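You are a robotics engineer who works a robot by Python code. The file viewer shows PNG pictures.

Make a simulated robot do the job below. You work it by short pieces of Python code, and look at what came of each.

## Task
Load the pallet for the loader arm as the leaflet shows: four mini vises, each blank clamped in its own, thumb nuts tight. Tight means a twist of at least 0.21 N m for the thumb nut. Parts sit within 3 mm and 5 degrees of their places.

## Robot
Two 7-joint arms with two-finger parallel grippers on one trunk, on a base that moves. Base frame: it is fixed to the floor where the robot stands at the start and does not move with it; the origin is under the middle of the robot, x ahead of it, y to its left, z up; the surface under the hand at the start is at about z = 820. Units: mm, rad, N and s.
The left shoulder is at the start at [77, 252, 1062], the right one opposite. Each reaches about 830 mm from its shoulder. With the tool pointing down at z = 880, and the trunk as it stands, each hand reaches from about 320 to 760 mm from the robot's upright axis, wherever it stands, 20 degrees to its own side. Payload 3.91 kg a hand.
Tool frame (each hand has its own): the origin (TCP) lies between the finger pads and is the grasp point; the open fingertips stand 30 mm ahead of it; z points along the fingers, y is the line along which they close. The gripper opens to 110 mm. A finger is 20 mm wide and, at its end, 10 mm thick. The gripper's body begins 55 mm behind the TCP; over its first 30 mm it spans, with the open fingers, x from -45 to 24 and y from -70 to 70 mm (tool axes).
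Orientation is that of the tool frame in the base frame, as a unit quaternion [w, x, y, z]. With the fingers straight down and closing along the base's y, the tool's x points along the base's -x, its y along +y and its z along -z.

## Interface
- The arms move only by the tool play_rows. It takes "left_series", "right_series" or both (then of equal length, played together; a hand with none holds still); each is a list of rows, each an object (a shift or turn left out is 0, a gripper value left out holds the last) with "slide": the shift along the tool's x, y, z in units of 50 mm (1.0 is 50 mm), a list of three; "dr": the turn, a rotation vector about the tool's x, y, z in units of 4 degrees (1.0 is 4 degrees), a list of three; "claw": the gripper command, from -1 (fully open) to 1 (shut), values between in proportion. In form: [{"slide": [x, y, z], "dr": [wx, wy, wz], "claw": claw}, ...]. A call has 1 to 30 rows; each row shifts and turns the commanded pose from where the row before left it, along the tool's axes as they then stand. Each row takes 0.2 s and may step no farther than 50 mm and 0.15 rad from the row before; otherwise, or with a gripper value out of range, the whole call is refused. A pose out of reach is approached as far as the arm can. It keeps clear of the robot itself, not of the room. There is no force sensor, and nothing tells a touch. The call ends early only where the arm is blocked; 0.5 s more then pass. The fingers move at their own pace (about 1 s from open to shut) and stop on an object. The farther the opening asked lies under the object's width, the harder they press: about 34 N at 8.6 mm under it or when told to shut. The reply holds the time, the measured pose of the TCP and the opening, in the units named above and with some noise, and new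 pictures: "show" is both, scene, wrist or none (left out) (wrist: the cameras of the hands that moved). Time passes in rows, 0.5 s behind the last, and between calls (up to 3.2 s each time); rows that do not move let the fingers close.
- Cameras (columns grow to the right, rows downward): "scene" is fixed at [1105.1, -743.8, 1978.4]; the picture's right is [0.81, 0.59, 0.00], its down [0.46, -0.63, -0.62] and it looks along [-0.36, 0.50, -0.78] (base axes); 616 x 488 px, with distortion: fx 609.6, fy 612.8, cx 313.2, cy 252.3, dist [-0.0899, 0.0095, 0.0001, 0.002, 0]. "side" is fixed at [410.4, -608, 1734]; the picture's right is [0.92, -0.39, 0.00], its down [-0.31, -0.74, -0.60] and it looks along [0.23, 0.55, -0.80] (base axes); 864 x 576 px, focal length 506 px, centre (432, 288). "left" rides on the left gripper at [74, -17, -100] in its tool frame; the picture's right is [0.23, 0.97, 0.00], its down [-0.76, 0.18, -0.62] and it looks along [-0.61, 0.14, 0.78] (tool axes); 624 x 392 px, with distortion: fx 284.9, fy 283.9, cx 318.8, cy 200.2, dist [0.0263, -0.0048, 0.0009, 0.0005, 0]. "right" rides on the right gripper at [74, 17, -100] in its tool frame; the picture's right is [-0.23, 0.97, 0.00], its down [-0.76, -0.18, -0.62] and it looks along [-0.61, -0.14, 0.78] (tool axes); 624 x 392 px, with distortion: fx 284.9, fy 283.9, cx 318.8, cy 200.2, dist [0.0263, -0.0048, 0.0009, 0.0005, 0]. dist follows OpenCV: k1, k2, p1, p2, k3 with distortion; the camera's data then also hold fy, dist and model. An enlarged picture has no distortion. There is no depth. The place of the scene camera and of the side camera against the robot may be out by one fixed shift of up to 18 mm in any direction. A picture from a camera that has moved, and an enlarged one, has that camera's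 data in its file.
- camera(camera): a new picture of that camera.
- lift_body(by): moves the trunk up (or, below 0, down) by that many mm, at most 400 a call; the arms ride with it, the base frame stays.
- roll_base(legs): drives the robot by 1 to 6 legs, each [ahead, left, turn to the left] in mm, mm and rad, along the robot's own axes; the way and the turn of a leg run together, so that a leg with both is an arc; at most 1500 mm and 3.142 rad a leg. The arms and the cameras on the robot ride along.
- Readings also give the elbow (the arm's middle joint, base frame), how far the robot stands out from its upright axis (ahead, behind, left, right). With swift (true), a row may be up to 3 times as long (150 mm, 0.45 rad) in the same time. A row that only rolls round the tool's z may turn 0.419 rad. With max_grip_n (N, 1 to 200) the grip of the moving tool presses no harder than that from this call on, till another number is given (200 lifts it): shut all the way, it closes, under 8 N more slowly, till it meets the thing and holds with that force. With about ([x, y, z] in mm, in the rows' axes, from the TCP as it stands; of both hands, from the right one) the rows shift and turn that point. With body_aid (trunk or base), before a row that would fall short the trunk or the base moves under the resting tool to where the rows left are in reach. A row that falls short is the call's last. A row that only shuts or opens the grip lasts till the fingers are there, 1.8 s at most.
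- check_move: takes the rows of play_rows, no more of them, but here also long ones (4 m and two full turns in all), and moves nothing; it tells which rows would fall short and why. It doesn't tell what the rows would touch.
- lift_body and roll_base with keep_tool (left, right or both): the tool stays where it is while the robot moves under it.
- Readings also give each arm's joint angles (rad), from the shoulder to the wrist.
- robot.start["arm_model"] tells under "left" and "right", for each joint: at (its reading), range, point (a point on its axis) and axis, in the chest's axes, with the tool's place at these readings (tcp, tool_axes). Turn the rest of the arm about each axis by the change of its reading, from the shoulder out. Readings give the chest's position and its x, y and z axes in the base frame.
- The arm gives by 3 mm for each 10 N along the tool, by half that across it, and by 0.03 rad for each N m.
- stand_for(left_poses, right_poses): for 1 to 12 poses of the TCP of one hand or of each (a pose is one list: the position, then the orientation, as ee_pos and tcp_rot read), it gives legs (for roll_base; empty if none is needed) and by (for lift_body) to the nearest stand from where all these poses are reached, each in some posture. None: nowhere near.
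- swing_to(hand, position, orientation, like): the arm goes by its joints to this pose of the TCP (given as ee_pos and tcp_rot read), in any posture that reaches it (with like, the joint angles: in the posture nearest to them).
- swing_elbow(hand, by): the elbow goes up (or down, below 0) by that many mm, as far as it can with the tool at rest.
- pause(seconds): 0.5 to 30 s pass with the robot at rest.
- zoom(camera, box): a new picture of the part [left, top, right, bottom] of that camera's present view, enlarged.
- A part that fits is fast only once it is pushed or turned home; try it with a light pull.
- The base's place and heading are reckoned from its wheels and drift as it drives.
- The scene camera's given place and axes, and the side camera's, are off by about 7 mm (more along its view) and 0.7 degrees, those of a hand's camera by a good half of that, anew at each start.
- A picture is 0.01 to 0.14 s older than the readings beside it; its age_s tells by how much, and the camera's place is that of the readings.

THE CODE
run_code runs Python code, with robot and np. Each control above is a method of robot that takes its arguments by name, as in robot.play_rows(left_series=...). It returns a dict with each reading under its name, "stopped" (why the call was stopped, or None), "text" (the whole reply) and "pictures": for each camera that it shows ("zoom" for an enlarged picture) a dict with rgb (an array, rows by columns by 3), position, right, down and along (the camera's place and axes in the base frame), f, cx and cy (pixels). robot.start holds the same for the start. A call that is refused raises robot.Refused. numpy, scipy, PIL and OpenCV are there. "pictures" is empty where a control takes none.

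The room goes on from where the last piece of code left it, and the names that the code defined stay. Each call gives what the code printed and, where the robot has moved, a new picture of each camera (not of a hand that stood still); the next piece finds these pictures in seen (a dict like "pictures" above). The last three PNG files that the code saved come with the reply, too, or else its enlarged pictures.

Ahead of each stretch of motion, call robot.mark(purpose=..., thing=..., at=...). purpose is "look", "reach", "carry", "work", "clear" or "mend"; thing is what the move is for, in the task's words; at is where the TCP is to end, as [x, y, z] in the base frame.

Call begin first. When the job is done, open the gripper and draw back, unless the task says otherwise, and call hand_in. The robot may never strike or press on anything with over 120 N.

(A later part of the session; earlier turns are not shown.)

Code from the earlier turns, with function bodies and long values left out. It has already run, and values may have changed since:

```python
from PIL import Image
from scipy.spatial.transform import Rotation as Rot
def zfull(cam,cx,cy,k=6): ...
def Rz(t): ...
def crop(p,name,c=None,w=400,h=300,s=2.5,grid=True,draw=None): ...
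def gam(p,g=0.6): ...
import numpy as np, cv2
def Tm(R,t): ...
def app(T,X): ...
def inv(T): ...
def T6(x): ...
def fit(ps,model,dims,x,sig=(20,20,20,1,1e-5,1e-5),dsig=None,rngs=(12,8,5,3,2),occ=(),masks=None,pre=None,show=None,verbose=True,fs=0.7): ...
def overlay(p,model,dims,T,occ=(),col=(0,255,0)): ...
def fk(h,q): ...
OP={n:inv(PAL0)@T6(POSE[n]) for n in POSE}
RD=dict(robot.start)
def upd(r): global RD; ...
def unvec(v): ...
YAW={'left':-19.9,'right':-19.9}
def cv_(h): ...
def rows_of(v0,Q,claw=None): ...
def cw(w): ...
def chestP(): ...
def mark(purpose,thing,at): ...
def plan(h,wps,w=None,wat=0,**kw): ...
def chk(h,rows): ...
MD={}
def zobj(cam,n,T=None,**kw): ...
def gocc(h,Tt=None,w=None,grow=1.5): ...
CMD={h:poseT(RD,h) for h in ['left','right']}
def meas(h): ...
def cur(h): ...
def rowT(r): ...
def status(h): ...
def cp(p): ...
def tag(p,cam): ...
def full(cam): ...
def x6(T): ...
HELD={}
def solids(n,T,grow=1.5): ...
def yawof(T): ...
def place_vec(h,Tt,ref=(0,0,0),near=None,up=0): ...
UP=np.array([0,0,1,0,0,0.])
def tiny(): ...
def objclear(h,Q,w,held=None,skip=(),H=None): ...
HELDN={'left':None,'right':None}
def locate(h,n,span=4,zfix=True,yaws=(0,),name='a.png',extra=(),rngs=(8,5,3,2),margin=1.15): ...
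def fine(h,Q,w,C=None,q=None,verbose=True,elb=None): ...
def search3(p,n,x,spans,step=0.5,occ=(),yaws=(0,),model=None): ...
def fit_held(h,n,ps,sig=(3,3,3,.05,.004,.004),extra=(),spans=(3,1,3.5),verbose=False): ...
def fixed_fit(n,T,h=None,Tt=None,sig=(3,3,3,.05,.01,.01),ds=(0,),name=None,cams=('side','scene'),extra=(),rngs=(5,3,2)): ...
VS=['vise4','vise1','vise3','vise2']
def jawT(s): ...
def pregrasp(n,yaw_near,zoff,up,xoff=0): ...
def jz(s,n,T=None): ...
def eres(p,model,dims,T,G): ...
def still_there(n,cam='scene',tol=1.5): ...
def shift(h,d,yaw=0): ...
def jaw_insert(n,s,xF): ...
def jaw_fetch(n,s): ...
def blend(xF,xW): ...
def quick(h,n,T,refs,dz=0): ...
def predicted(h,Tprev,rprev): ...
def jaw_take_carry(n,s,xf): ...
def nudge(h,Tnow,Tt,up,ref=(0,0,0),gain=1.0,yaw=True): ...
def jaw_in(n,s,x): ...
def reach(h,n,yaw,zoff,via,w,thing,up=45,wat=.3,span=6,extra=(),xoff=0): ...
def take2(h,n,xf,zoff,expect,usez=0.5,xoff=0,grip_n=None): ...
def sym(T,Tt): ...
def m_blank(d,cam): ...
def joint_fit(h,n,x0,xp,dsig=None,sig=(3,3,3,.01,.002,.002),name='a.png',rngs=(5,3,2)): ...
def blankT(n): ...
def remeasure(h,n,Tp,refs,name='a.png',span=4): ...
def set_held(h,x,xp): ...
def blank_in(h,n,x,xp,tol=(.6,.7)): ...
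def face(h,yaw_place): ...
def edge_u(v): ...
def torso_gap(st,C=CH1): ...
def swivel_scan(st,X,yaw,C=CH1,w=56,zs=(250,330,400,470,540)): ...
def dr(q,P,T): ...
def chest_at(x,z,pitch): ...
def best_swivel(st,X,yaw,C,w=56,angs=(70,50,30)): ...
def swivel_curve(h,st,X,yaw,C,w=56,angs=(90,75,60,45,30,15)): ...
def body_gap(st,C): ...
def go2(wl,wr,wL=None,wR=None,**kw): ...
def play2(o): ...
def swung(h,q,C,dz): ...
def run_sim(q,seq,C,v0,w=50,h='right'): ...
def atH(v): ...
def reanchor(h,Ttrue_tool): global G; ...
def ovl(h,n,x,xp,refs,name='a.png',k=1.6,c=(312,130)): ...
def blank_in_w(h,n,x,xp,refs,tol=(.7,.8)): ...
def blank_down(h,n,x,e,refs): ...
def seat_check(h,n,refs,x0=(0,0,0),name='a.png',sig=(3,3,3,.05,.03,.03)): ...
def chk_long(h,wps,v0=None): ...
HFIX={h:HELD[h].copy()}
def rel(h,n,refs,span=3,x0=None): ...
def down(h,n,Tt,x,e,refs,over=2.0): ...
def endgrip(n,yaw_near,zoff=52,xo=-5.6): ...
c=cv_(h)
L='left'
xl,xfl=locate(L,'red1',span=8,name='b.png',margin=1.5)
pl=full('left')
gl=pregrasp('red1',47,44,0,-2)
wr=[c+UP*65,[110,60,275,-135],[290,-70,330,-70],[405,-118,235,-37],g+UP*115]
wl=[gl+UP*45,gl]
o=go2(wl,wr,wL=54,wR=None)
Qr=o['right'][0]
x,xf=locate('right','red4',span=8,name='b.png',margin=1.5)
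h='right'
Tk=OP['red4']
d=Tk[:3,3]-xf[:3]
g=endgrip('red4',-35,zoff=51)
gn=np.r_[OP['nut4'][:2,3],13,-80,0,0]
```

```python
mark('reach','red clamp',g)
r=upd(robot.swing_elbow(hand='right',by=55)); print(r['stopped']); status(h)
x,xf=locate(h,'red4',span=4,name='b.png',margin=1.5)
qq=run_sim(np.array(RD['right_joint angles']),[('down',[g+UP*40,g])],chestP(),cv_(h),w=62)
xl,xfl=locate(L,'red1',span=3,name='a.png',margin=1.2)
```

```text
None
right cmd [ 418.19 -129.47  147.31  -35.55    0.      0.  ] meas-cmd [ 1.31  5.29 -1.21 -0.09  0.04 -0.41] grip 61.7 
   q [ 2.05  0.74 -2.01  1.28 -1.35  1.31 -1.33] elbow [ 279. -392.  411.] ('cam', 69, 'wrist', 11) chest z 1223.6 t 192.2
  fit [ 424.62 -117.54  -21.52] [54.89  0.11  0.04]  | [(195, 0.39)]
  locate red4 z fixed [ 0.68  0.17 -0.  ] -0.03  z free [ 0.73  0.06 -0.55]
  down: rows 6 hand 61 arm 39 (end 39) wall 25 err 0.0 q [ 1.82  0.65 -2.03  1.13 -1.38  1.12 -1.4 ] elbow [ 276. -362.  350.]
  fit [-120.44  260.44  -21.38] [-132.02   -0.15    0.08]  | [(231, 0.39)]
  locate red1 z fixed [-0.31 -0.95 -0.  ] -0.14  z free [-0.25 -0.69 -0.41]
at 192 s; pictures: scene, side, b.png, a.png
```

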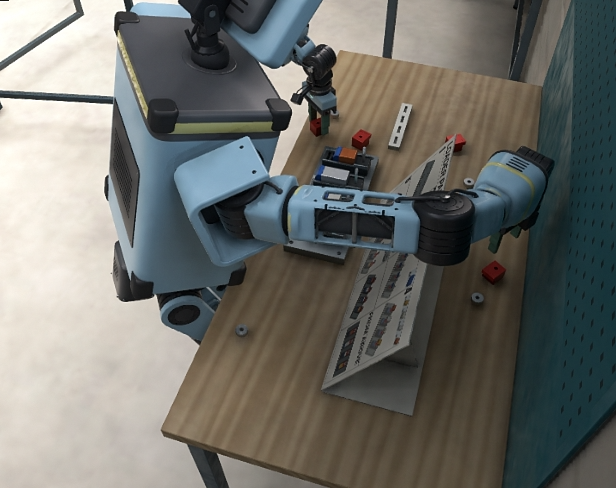

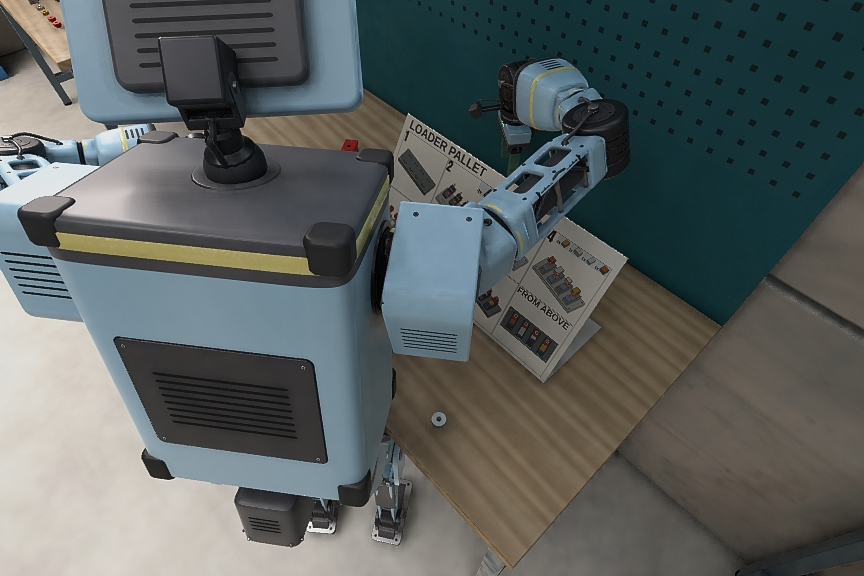

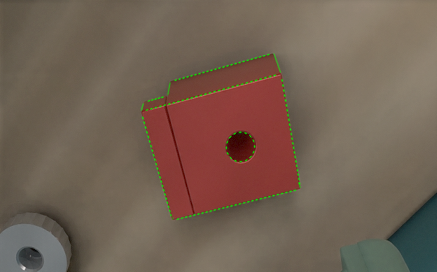

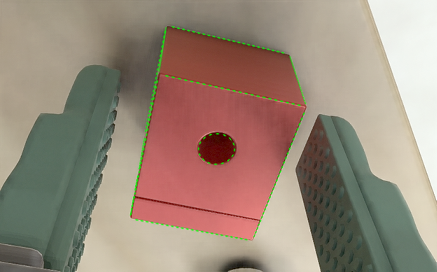

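```python
shift(h,[-.7,-.1,.3])
Q,rows=plan(h,[g+UP*30,g],vmax=32,acc=12); objclear(h,Q,62); assert chk(h,rows)
rr=rows+[{'slide':[0,0,0]},{'claw':1.0}]; rl=[{'slide':[0,0,0]}]*(len(rr)-5)+[{'claw':1.0}]*5
def both(rl,rr,**kw):
    r=upd(robot.play_rows(left_series=rl,right_series=rr,**kw))
    for hh,rows in(('left',rl),('right',rr)):
        for row in rows: CMD[hh]=CMD[hh]@rowT(row)
    if r['stopped']: print(r['text'])
    return r
both(rl,rr); status(h); status(L)
for hh,n in((h,'red4'),(L,'red1')):
    HELD[hh]=inv(cur(hh))@OP[n]; HELDN[hh]=n
    xv=fit_held(hh,n,[zobj(hh,n,cur(hh)@HELD[hh],margin=1.3,kmax=4.5)],sig=(2,2,2,.02,.01,.01),spans=(3,2,3))
ims=[crop(gam(q_),None,c=(312,194),w=460,h=388,s=1.4,grid=False,draw=overlay(q_,*MD[n],cur(hh)@HELD[hh],gocc(hh)))[0] for hh,n in((h,'red4'),(L,'red1')) for q_ in [cp(zobj(hh,n,cur(hh)@HELD[hh],margin=1.2,kmax=4.5))]]
Image.fromarray(np.hstack(ims)).save('a.png')
```

```text
gaps [(9.0, 'red4'), (25.3, 'nut4')] leaflet 86
right cmd [ 420.67 -122.17   30.03  -35.09    0.      0.  ] meas-cmd [ 0.33  5.95 -2.04 -0.1   0.05 -0.15] grip 44.2 
   q [ 1.82  0.64 -2.04  1.11 -1.37  1.11 -1.4 ] elbow [ 274. -357.  350.] ('elbow', 27, 'wrist', 9) chest z 1223.2 t 194.7
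left cmd [-118.85  262.62   23.03   48.16    0.      0.  ] meas-cmd [-0.85  4.23 -1.24  0.08 -0.31 -0.2 ] grip 35.7 
   q [ 1.57  1.04 -1.7   1.93 -1.86  1.26 -2.05] elbow [-409.  314.  315.] ('body', 280, 'body', 561) chest z 1223.2 t 194.7
  held red4 [-1.47  5.32 51.9 ] yaw -0.18 tilt [0.09 0.06] score 137 157
  held red1 [ 2.69  0.1  45.17] yaw -0.23 tilt [-0.15  0.16] score 122 147
at 195 s; pictures: scene, right, left, side, a.png
```

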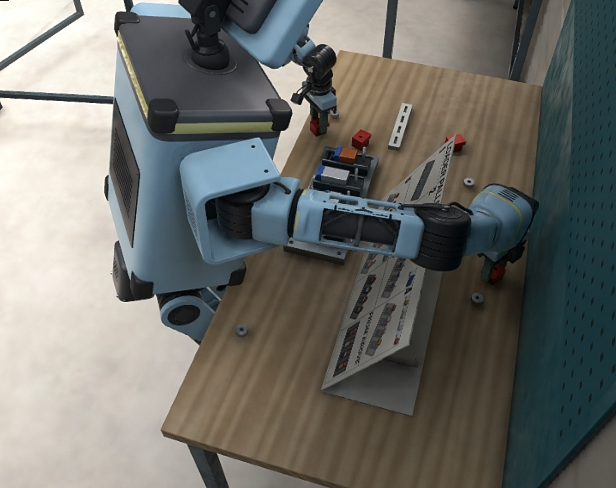

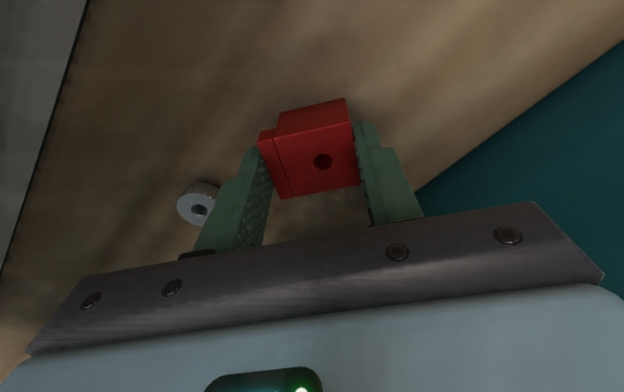

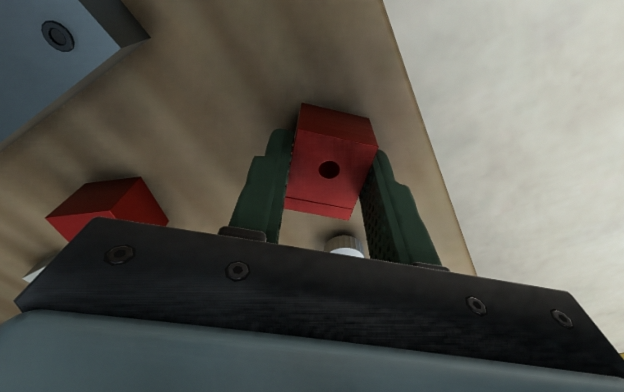

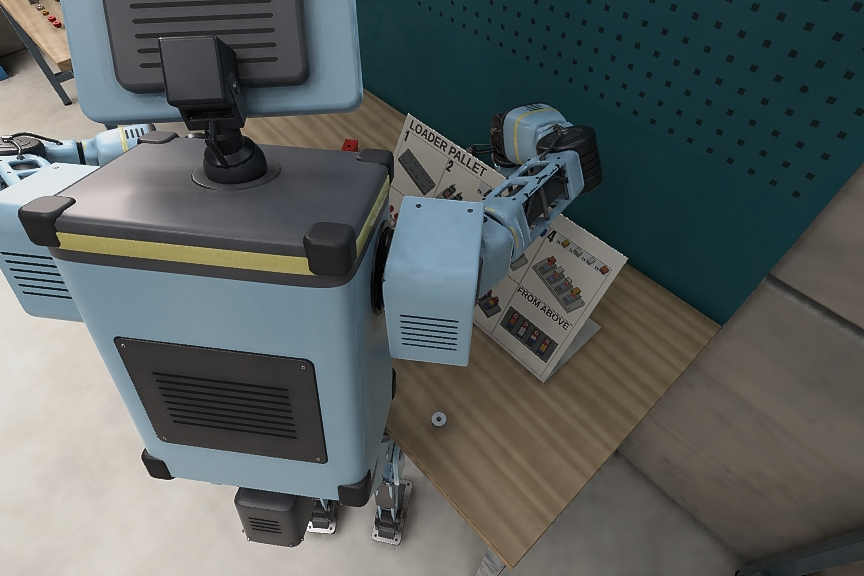

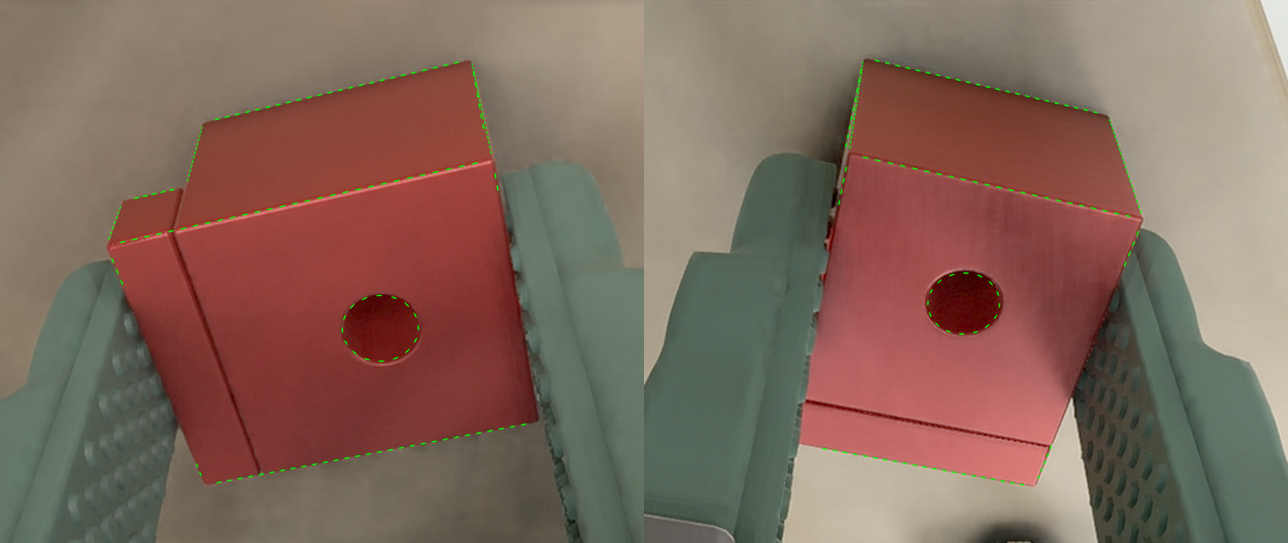

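```python
def redT(s): return OP[VS[s]]@Tm(np.eye(3),[45,0,27.05])
HFIX[h]=HELD[h].copy(); HFIX[L]=HELD[L].copy()
cr=cv_(h); cl=cv_(L)
vr=place_vec(h,redT(3),near=-90); vl=place_vec(L,redT(0),near=180); print(vr,vl)
corr=np.r_[-(meas(h)[:3,3]-cur(h)[:3,3])*np.array([1,1,0]),0,0,0]; print(corr)
wr=[cr+UP*50,[405,-118,240,-37],[290,-105,352,-55],[130,-118,290,-80],vr+corr+UP*105,vr+corr+UP*66]
wl=[cl+UP*45,[-70,225,140,85],vl+np.r_[-15,18,88,-14,0,0],vl+UP*66]
o=go2(wl,wr); print(len(o['left'][0]))
objclear(L,o['left'][0],36,held='red1'); objclear(h,o['right'][0],44,held='red4'); out,q=fine(h,o['right'][0],44); out,q=fine(L,o['left'][0],36)
print(robot.check_move(left_series=o['left'][1][:30],right_series=o['right'][1][:30])['text'])
tiny()
```

```text
[  39.53 -120.91   78.95  -89.65    0.      0.  ] [ 42.8  123.7   72.22 180.17   0.     0.  ]
[-0.33 -5.95  0.    0.    0.    0.  ]
21
 gaps [(17.1, 'vise4'), (40.8, 'nut2'), (46.0, 'pal'), (46.1, 'copper')] leaflet 116
 gaps [(17.1, 'vise2'), (33.6, 'nut4'), (46.1, 'brass'), (51.2, 'white')] leaflet 44
 leaflet: hand [ 64.  68.  70.  68.  74.  96.  95.  76.  69.  75.  80.  68.  60.  70.  90. 106. 119. 123. 112. 101.  96.] 
          arm [ 44.  53.  69.  90. 112. 138. 158. 175. 189. 202. 210. 214. 213. 204. 197. 191. 185. 174. 154. 139. 132.] 
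 wall 25.0 err 0.0 q [ 2.26  0.44 -2.1   2.38 -1.57  1.07  0.97] elbow [ 246. -303.  481.]
 leaflet: hand [282. 287. 286. 278. 270. 262. 254. 246. 233. 217. 202. 190. 179. 171. 165. 156. 147. 140. 132. 126. 121.] 
          arm [342. 354. 362. 358. 352. 345. 338. 329. 321. 313. 303. 294. 284. 274. 264. 253. 242. 231. 218. 208. 203.] 
 wall 353.0 err 0.0 q [ 1.73  0.48 -1.54  1.8  -1.7   1.57  0.63] elbow [-224.  279.  333.]
every row is in reach
at 195 s; pictures: scene, side, z.png
```

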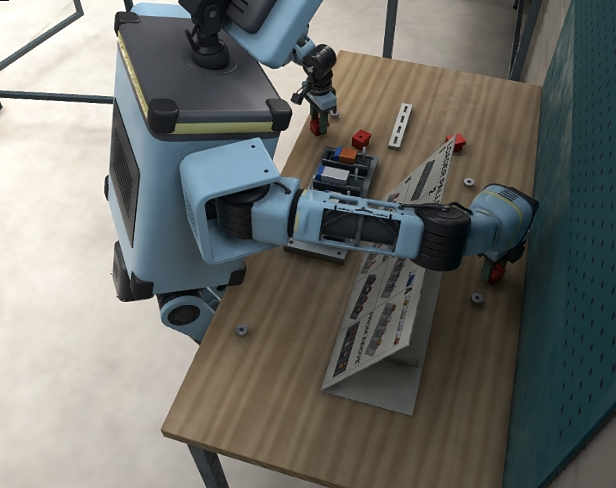

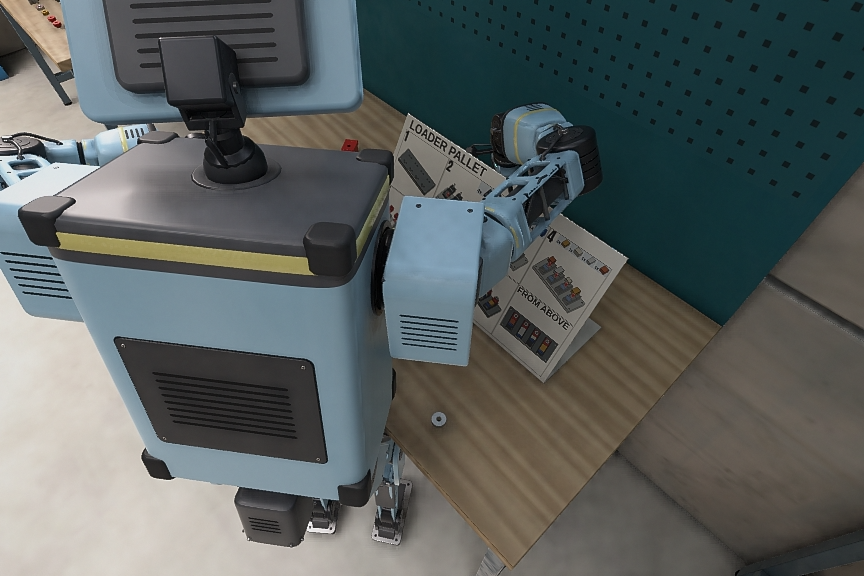

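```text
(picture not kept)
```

```python
wr[-1]=vr+corr+UP*62; wl[-1]=vl+UP*62
o=go2(wl,wr)
mark('carry','red clamps onto the studs',vr)
play2(o)
RFR=['vise2','brass','jaw0','vise3','white','pal']; RFL=['vise4','copper','jaw3','vise1','alu','pal']
xr_,xpr=rel(h,'red4',RFR,span=8); print(xr_[:3]-redT(3)[:3,3]); ovl(h,'red4',xr_,xpr,RFR,name='a.png')
xl_,xpl=rel(L,'red1',RFL,span=8); print(xl_[:3]-redT(0)[:3,3]); ovl(L,'red1',xl_,xpl,RFL,name='b.png')
```

```text
left cmd [ 42.8  123.7  134.22 180.17   0.     0.  ] meas-cmd [-1.19  3.52  0.07 -0.25 -0.23  0.04] grip 35.7 
   q [ 1.73  0.49 -1.54  1.8  -1.7   1.56  0.61] elbow [-225.  280.  330.] ('finger', 126, 'cam', 344) chest z 1221.2 t 199.5
right cmd [  39.2  -126.86  140.95  -89.65    0.      0.  ] meas-cmd [ 1.11  7.19 -3.56  0.12  0.11 -0.35] grip 44.2 
   q [ 2.32  0.37 -2.17  2.37 -1.56  0.98  0.98] elbow [ 236. -286.  496.] ('finger', 92, 'elbow', 191) chest z 1221.2 t 199.5
  rel red4 [  44.8  -126.26   85.29] 0.26 shift [-0.06 -2.02  3.68] -0.09
[-0.06 -3.92 58.24]
  rel red1 [ 45.31 126.95  87.85] -0.73 shift [ 1.66 -3.77  1.08] 0.67
[-0.18  3.34 60.8 ]
at 199 s; pictures: scene, right, left, side, a.png, b.png
```

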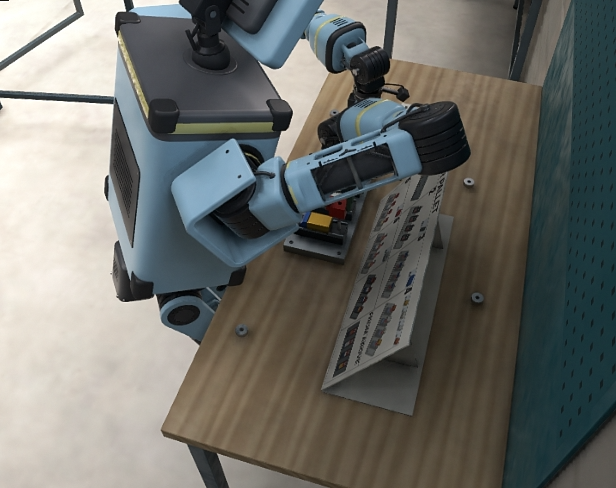

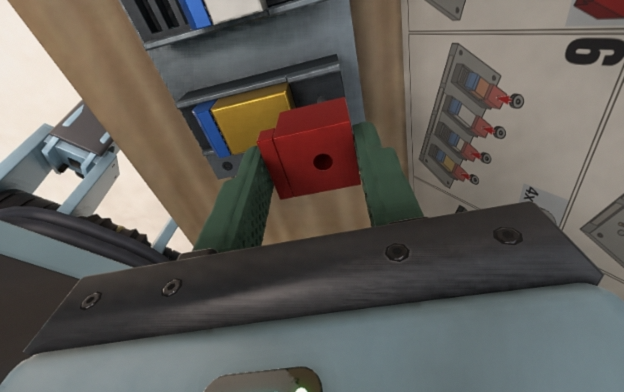

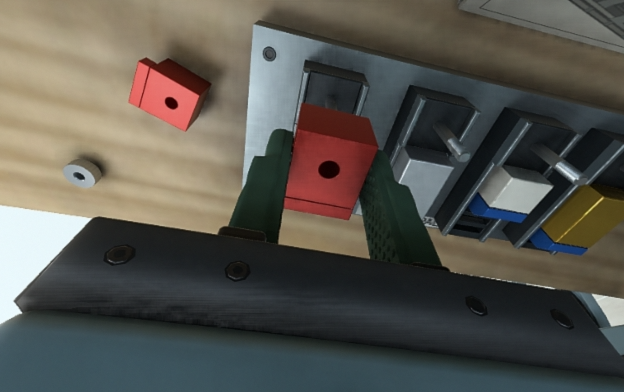

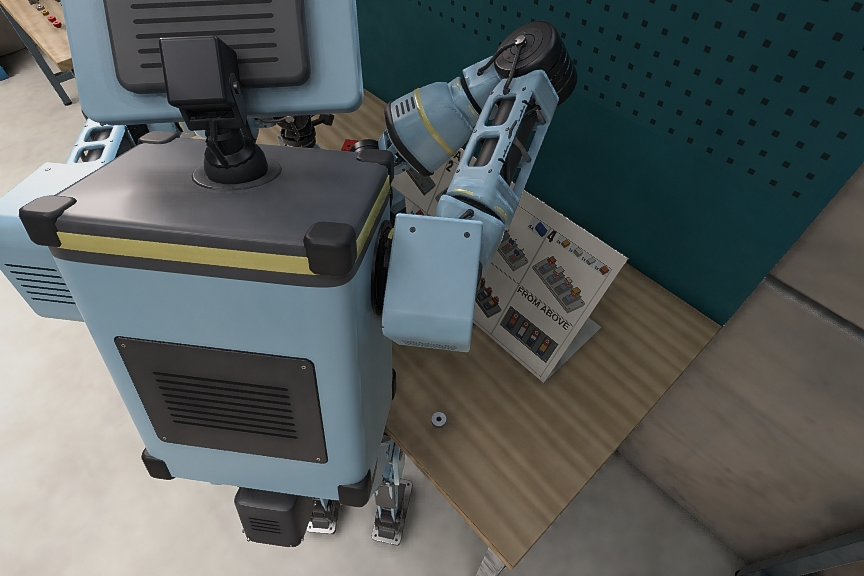

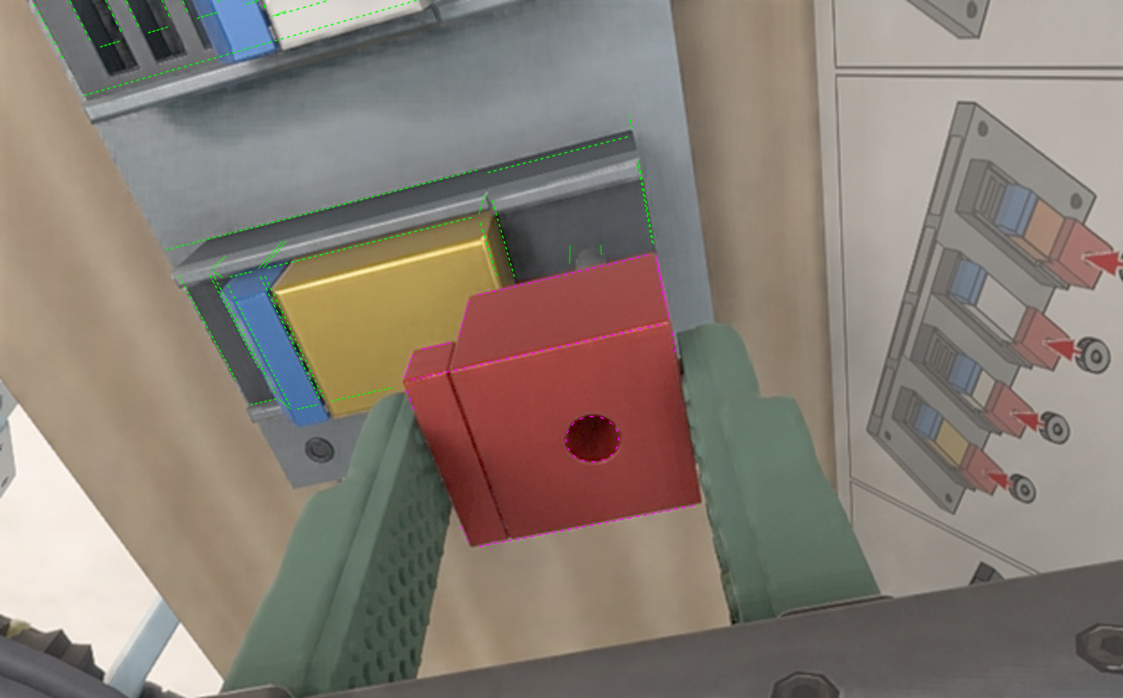

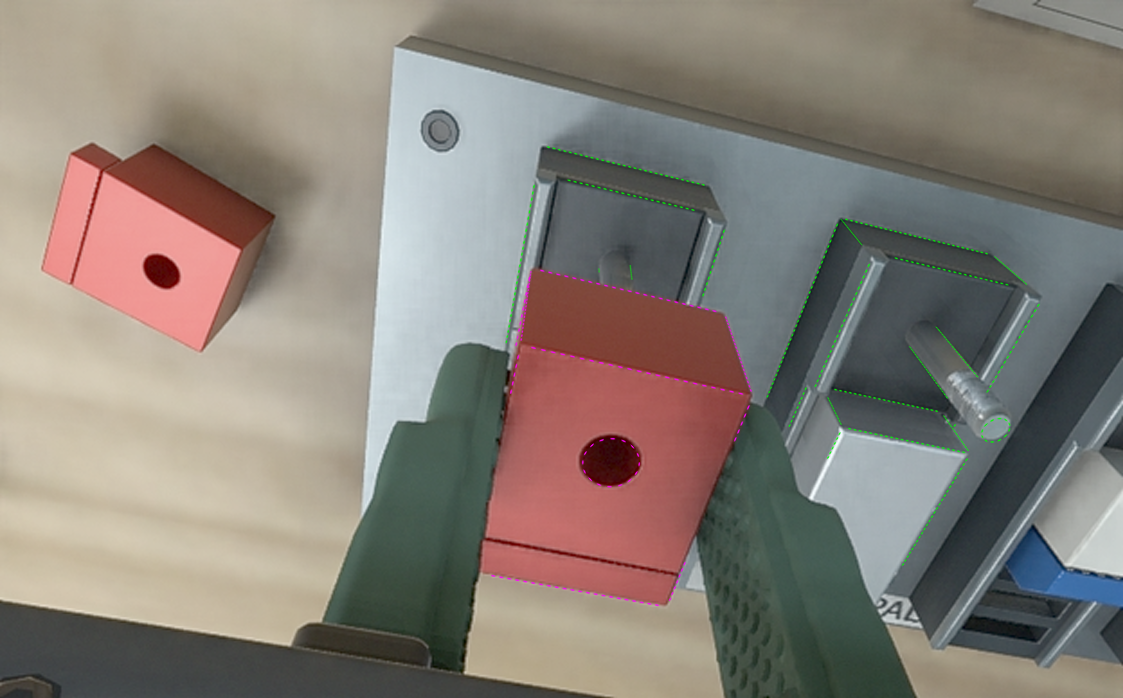

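```python
q=cp(tag(zfull(h,312,130,1.3),h)); occ=gocc(h)+solids('red4',cur(h)@HFIX[h])
for r_ in ['vise2','brass','pal']:
    print(r_,(search3(q,r_,x6(OP[r_]),(3,14,5),1.0,occ)-x6(OP[r_]))[:3])
xr_,xpr=rel(h,'red4',['brass','vise2','jaw0','vise3','white','jaw1','pal'],span=4,x0=(0,-8,3.5)); print(xr_[:3]-redT(3)[:3,3]); ovl(h,'red4',xr_,xpr,RFR+['jaw1'],name='a.png')
p=zfull(h,510,120,2.6); Image.fromarray(np.rot90(p['rgb'],2).copy()).resize((1248,776)).save('b.png')
```

```text
vise2 [  0. -10.   5.]
brass [ 0. -6.  5.]
pal [ 0. -3.  4.]
  rel red4 [  44.86 -120.62   85.58] 0.22 shift [-0.21 -7.62  3.48] -0.05
[-0.    1.72 58.53]
at 199 s; pictures: a.png, b.png
```

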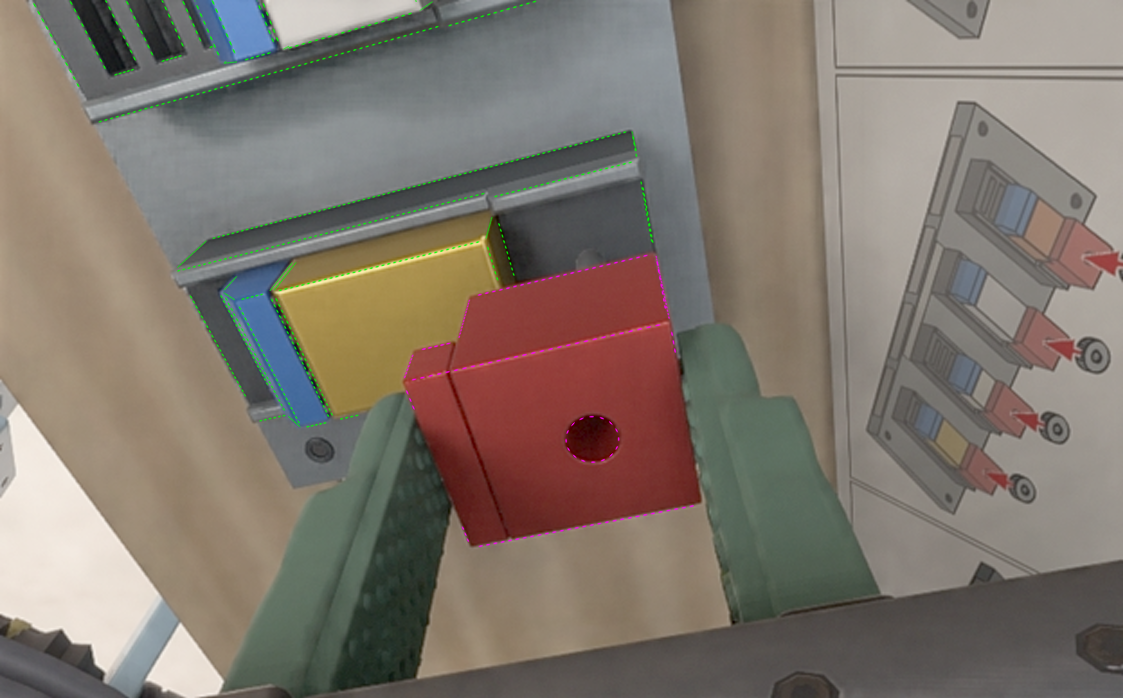

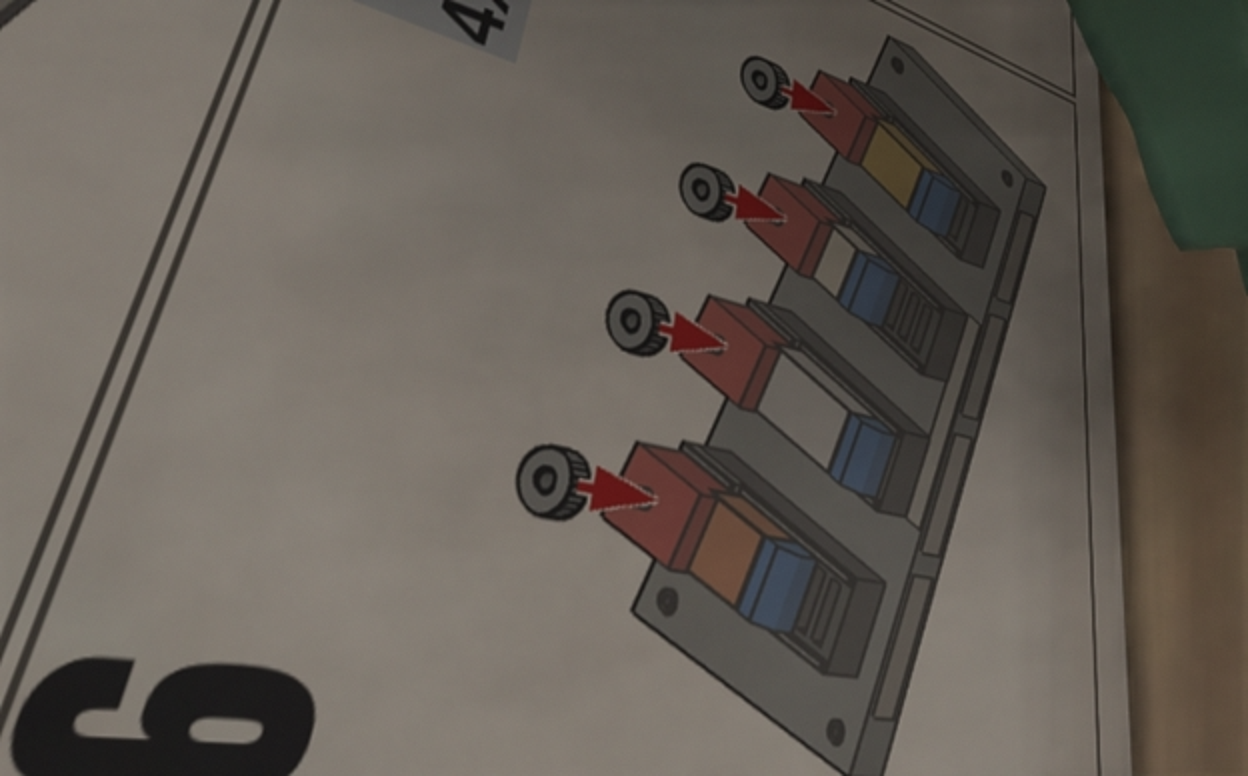

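```python
def nudge_pts(h,Tnow,Tt,up,gain=1.0,n=None,yaw=True):
    dy=np.degrees(yawof(Tt)-yawof(Tnow)) if yaw else 0; dy=(dy+90)%180-90
    if abs(dy)<0.25: dy=0
    Tb=cur(h)@HELD[h]; shift(h,Tnow[:3,3]-Tb[:3,3],yaw=0); c=cv_(h); Hn=inv(cur(h))@Tnow
    t=c.copy(); t[3]+=dy; d=Tt[:3,3]+[0,0,up]-(unvec(t)@Hn)[:3,3]; d[:2]*=gain; t[:3]+=d
    n=n or int(np.clip(np.ceil(np.linalg.norm(t-c)/3.2),2,6))
    lat=np.array([1,1,0,1,0,0]); return [c+(t-c)*(lat*min(1,(i+1)/(n-0.7))+(1-lat)*(i+1)/n) for i in range(n)]
def line2(pl,pr,cl=None,cr=None,**kw):
    R={}
    for hh,p,c_ in(('left',pl,cl),('right',pr,cr)):
        Q=np.array([np.r_[a,np.zeros(6-len(a))] for a in p],float); R[hh]=(Q,rows_of(cv_(hh),Q,c_))
    r=both(R['left'][1],R['right'][1],**kw)
    for hh in R: YAW[hh]=R[hh][0][-1][3]; status(hh)
    return r
RFR=['brass','vise2','jaw0','vise3','white','jaw1','pal']
r0={k:meas(k)[:3,3] for k in CMD}
line2(nudge_pts(L,T6(xl_),redT(0),53.2,n=3),nudge_pts(h,T6(xr_),redT(3),53.2,n=3))
pr_=predicted(h,T6(xr_),r0[h]); pl_=predicted(L,T6(xl_),r0[L])
xr_,xpr=rel(h,'red4',RFR,span=2.5); print(xr_[:3]-redT(3)[:3,3],pr_[:3,3]-redT(3)[:3,3]); ovl(h,'red4',xr_,xpr,RFR,name='a.png')
xl_,xpl=rel(L,'red1',RFL,span=2.5); print(xl_[:3]-redT(0)[:3,3],pl_[:3,3]-redT(0)[:3,3]); ovl(L,'red1',xl_,xpl,RFL,name='b.png')
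xs=fixed_fit('red4',T6(xr_),h,T6(xr_)@inv(HFIX[h]),sig=(3,3,.3,.01,.003,.003),name='c.png',cams=('scene',)); print(xs[:3]-redT(3)[:3,3])
```

```text
left cmd [ 42.8  123.67 125.42 180.83   0.     0.  ] meas-cmd [ 0.16  2.    0.27  0.12 -0.24 -0.08] grip 35.7 
   q [ 1.71  0.48 -1.55  1.8  -1.72  1.55  0.64] elbow [-223.  281.  326.] ('finger', 120, 'cam', 343) chest z 1221.1 t 200.3
right cmd [  39.53 -120.91  132.15  -89.65    0.      0.  ] meas-cmd [ 1.57 -2.45  0.64 -0.45 -0.03 -0.16] grip 44.2 
   q [ 2.31  0.37 -2.19  2.37 -1.58  0.98  1.  ] elbow [ 234. -287.  497.] ('finger', 89, 'elbow', 190) chest z 1221.1 t 200.3
  rel red4 [  45.3  -123.76   80.19] -0.1 shift [-0.98  1.19  0.02] 0.28
[ 0.44 -1.41 53.14] [ 0.79 -1.97 53.93]
  rel red1 [ 45.97 123.29  79.91] 0.31 shift [0.16 0.16 0.22] 0.3
[ 0.48 -0.32 52.86] [ 1.18  1.78 52.2 ]
Traceback (most recent call last):
  File "code63", line 7, in fixed_fit
    qs=[cp(zobj(c,n,T,margin=1.25)) for c in cams]
           ~~~~^^^^^^^^^^^^^^^^^^^
  File "code26", line 26, in zobj
    def zobj(cam,n,T=None,**kw): return zpts(cam,app(OP[n] if T is None else T,corners(n)),**kw)
                                        ~~~~^^^^^^^^^^^^^^^^^^^^^^^^^^^^^^^^^^^^^^^^^^^^^^^^^^^^
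  File "code27", line 32, in zpts
    b=cp(full(cam) if base is None else base); uv=np.atleast_2d(proj(b,X)); H,W=b['rgb'].shape[:2]
  File "code27", line 25, in cp
    return setT(p,inv(PAL)@camT(corr(p,D[p['cam']])))
                                ~~~~^^^^^^^^^^^^^^^
TypeError: 'numpy.ndarray' object is not callable
at 200 s; pictures: scene, right, left, side, a.png, b.png
```

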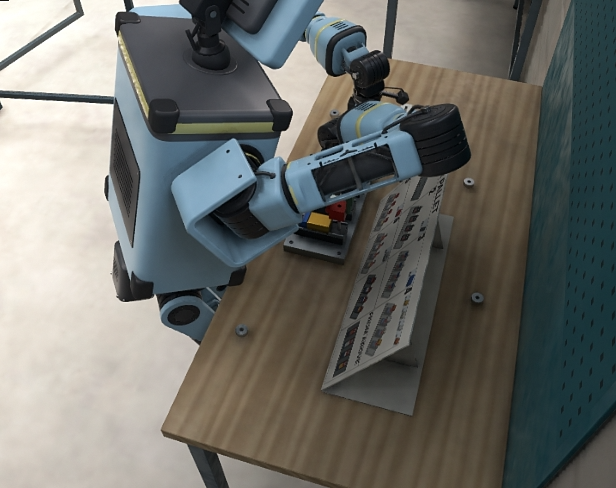

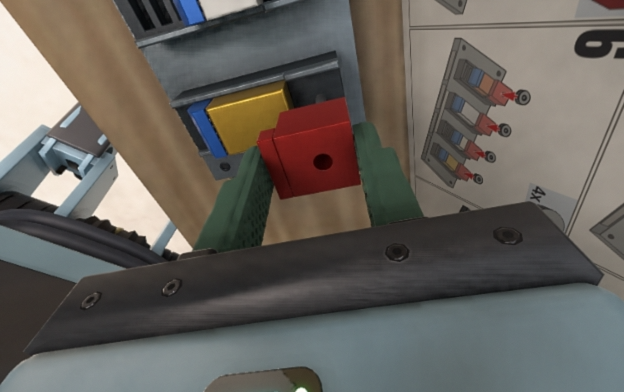

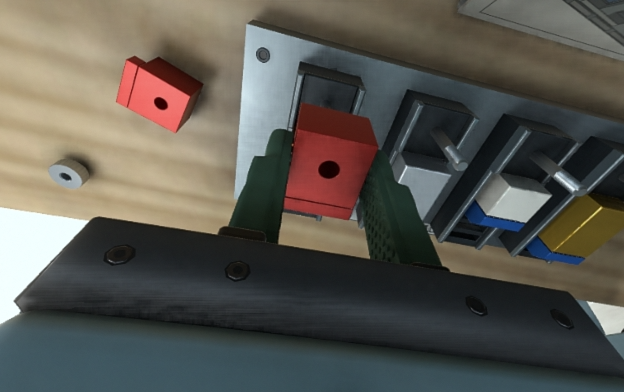

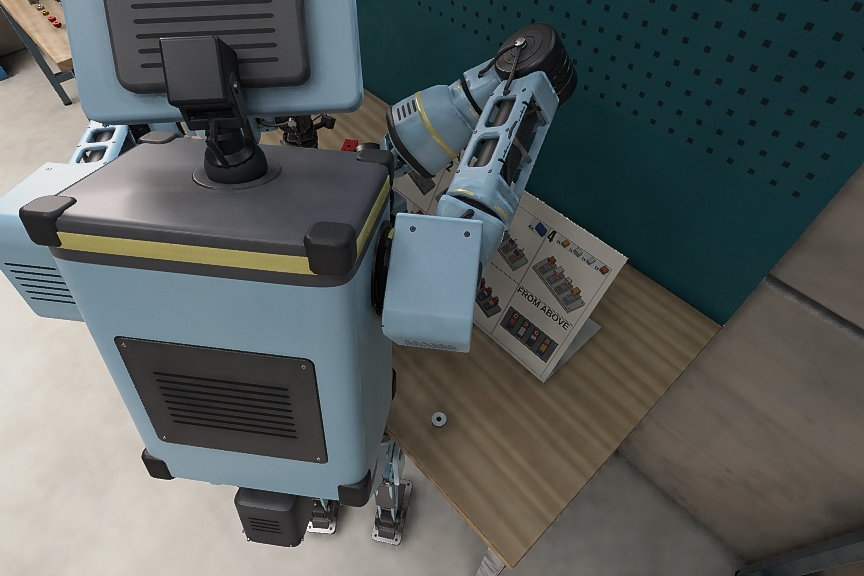

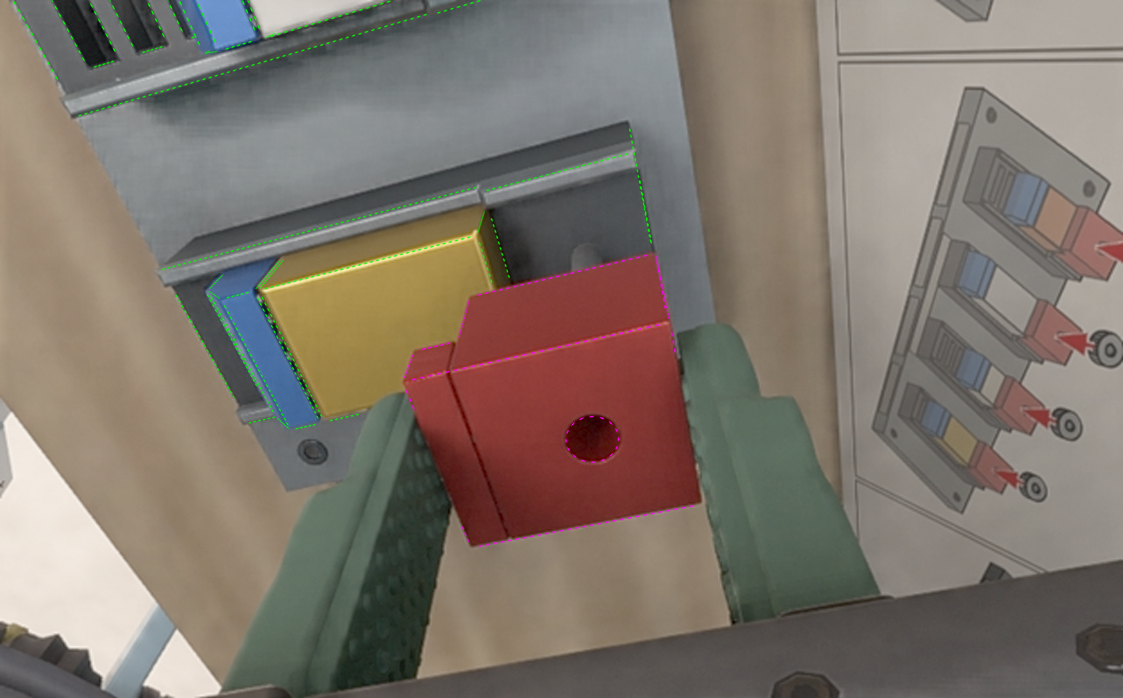

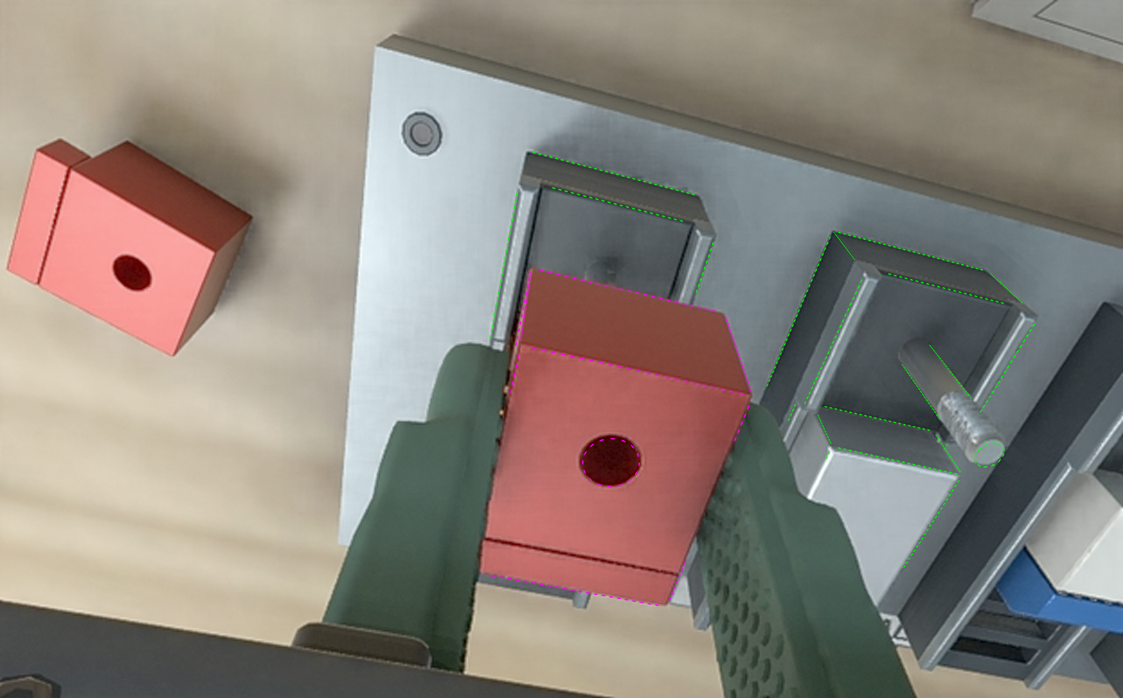

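```python
import linecache, ast, types
def srcs():
    out={}
    for k in list(linecache.cache):
        if k.startswith('code'):
            try: out[int(k[4:])]=''.join(linecache.getlines(k))
            except: pass
    return dict(sorted(out.items()))
def restore(name):
    last=None
    for k,s in srcs().items():
        try: t=ast.parse(s)
        except: continue
        for nd in t.body:
            if isinstance(nd,ast.FunctionDef) and nd.name==name: last=(k,ast.get_source_segment(s,nd))
    print(last); exec(last[1],globals())
restore('corr')
defs=set()
for k,s in srcs().items():
    try:
        for nd in ast.parse(s).body:
            if isinstance(nd,ast.FunctionDef): defs.add(nd.name)
    except: pass
print('shadowed',[d_ for d_ in defs if not callable(globals().get(d_))])
used={}
for nm in defs:
    f_=globals().get(nm)
    if isinstance(f_,types.FunctionType):
        def names(co): return set(co.co_names)|{a for c_ in co.co_consts if isinstance(c_,types.CodeType) for a in names(c_)}
        for a in names(f_.__code__):
            if a in globals() and not callable(globals()[a]) and not isinstance(globals()[a],types.ModuleType): used.setdefault(a,[]).append(nm)
print({a:b[:4] for a,b in used.items()})
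xs=fixed_fit('red4',T6(xr_),h,T6(xr_)@inv(HFIX[h]),sig=(3,3,.3,.01,.003,.003),name='c.png',cams=('scene',)); print(xs[:3]-redT(3)[:3,3])
```

```text
(11, 'def corr(p,d):\n    "d: 3 shift in camera axes, 3 rotvec in camera axes, optional world shift"\n    q=dict(p); R=orth(Rc(p)); q[\'position\']=np.array(p[\'position\'])+d[:3]@R+(d[6:9] if len(d)>6 else 0)\n    R2=Rot.from_rotvec(d[3:6]).as_matrix().T@R\n    q[\'right\'],q[\'down\'],q[\'along\']=R2; return q')
shadowed []
{'r_': ['unvec', 'blank_down', 'remeasure', 'joint_fit'], 'UP': ['blank_down', 'jaw_take_carry', 'down', 'jaw_insert'], 'HELD': ['jaw_take_carry', 'remeasure', 'see_held', 'nudge'], 'OP': ['jaw_take_carry', 'remeasure', 'joint_fit', 'release'], 'RD': ['jaw_take_carry', 'm_sph', 'grip', 'upd'], 'HELDN': ['jaw_take_carry', 'release', 'take2', 'let_go'], 'VS': ['jaw_take_carry', 'redT', 'jz', 'jaw_insert'], 'LF': ['leafocc', 'd_leaf'], 'CMD': ['shift', 'anchor', 'cur', 'both'], 'HL': ['loc_holes', 'm_pal2'], 'REF': ['see_held', 'fixed_fit', 'fit_held'], 'x': ['joint_fit', 'swivel_curve', 'ik', 'fitmulti'], 'MD': ['joint_fit', 'check_all', 'solids', 'fixed_fit'], 'PLACED': ['joint_fit', 'release', 'fixed_fit', 'let_go'], 'T': ['blobs', 'swivel_curve', 'toW', 'search3'], 'Z': ['gpick', 'pick3', 'init2', 'fres'], 'LOG': ['upd', 'play'], 'items': ['upd', 'srcs', 'unpack', 'restore'], 'robot': ['mark', 'full', 'both', 'play'], 'AM': ['swivel_curve', 'ik', 'swung', 'fk'], 'pal': ['standT', 'toW', 'toP'], 'D': ['cp', 'cc'], 'PAL': ['cp', 'P2R', 'reanchor'], 'MT': ['cp'], 'FLIP': ['vec'], 'YAW': ['take2', 'cv_', 'line', 'line2'], 'Cst': ['atH'], 'b': ['atH'], 'A': ['atH'], 'MOUNT': ['toolT'], 'CH0': ['report'], 'HFIX': ['rel'], 'G': ['P2R', 'reanchor'], 'FOBS': ['fres'], 'sdc': ['zat'], 'scc': ['zat', 'vinit'], 'BL':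 ['blank_in', 'blankT'], 'JAW': ['blank_in'], 'DV2': ['blankT', 'jawT'], 'OBS': ['res'], 'POSE': ['vinit'], 'SLOT': ['jawT'], 'ST': ['tag'], 'free': ['unpack']}
  fixed red4 [  44.15 -124.45   80.21] [-0.22  0.03 -0.04] score 129 164
[-0.72 -2.11 53.16]
at 200 s; pictures: c.png
```

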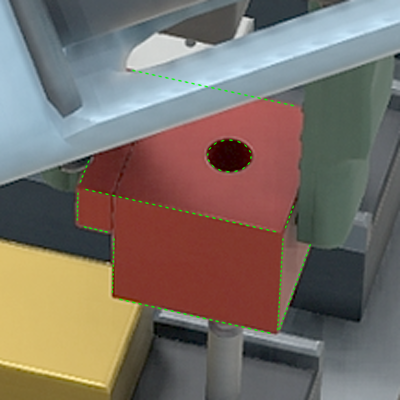

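```python
cl=cv_(L); cr=cv_(h)
dl=np.r_[-.4,.15,0,0,0,0]; dr=np.r_[0,1.6,0,0,0,0]
r0={k:meas(k)[:3,3] for k in CMD}
zs=[0.3,1.2,3,5.5,8]
line2([cl+dl-UP*z for z in zs],[cr+dr-UP*z for z in zs])
pr_=predicted(h,T6(xr_),r0[h]); pl_=predicted(L,T6(xl_),r0[L])
xr_,xpr=rel(h,'red4',RFR,span=2.5); print(xr_[:3]-redT(3)[:3,3],pr_[:3,3]-redT(3)[:3,3])
xl_,xpl=rel(L,'red1',RFL,span=2.5); print(xl_[:3]-redT(0)[:3,3],pl_[:3,3]-redT(0)[:3,3])
def held_now(hh,n):
    H_=HELD[hh].copy(); q_=cp(zobj(hh,n,cur(hh)@HFIX[hh],margin=1.2,kmax=4.5)); xx,_=fit([q_],*MD[n],x6(cur(hh)@HFIX[hh]),sig=(3,3,3,.03,.05,.05),rngs=(10,6,3,2),occ=gocc(hh),verbose=False)
    D_=T6(xx)@inv(cur(hh)@HFIX[hh]); print('  slip',n,xx[:3]-(cur(hh)@HFIX[hh])[:3,3],np.degrees(Rot.from_matrix(D_[:3,:3]).as_rotvec())); return q_,xx
held_now(h,'red4'); held_now(L,'red1'); tiny()
```

```text
left cmd [ 42.4  123.82 117.42 180.83   0.     0.  ] meas-cmd [-0.76 -0.33  1.27 -0.11 -0.17 -0.32] grip 35.7 
   q [ 1.7   0.49 -1.55  1.81 -1.73  1.54  0.64] elbow [-224.  281.  322.] ('finger', 117, 'cam', 345) chest z 1221.1 t 201.6
right cmd [  39.53 -119.31  124.15  -89.65    0.      0.  ] meas-cmd [ 3.85 -1.26  1.14 -0.45  0.    0.  ] grip 44.2 
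   q [ 2.29  0.37 -2.19  2.36 -1.6   0.97  1.  ] elbow [ 237. -282.  488.] ('finger', 85, 'elbow', 189) chest z 1221.1 t 201.6
  rel red4 [  46.14 -121.21   73.77] -0.17 shift [-2.    0.16 -1.57] 0.35
[ 1.28  1.14 46.72] [ 2.72  1.37 45.64]
  rel red1 [ 45.12 122.93  71.92] 0.24 shift [0.78 0.62 0.18] 0.37
[-0.37 -0.68 44.87] [-0.84 -2.5  45.86]
  slip red4 [0.06 0.24 0.2 ] [0.08 0.13 0.07]
  slip red1 [0.25 0.06 0.39] [-0.57 -0.14  0.53]
at 202 s; pictures: scene, right, left, side, z.png
```

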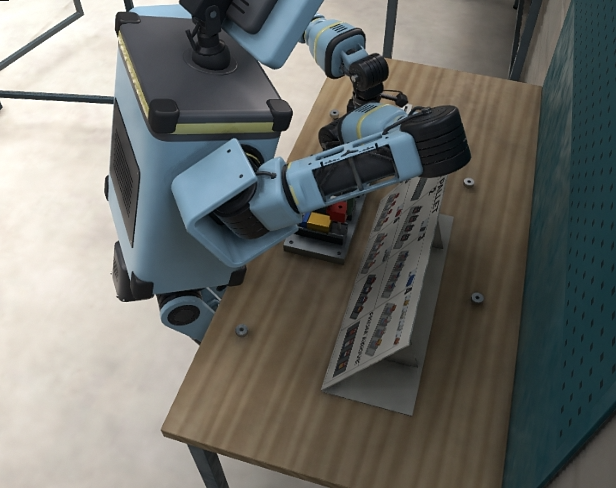

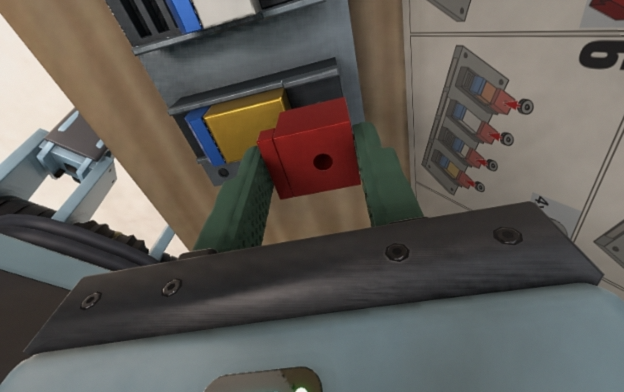

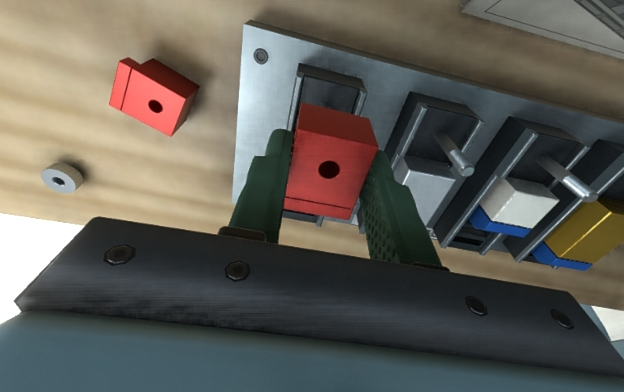

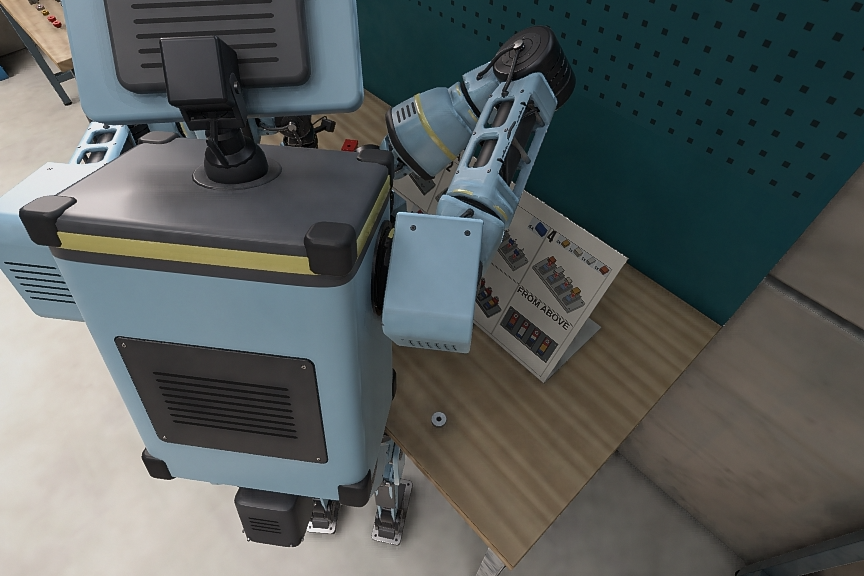

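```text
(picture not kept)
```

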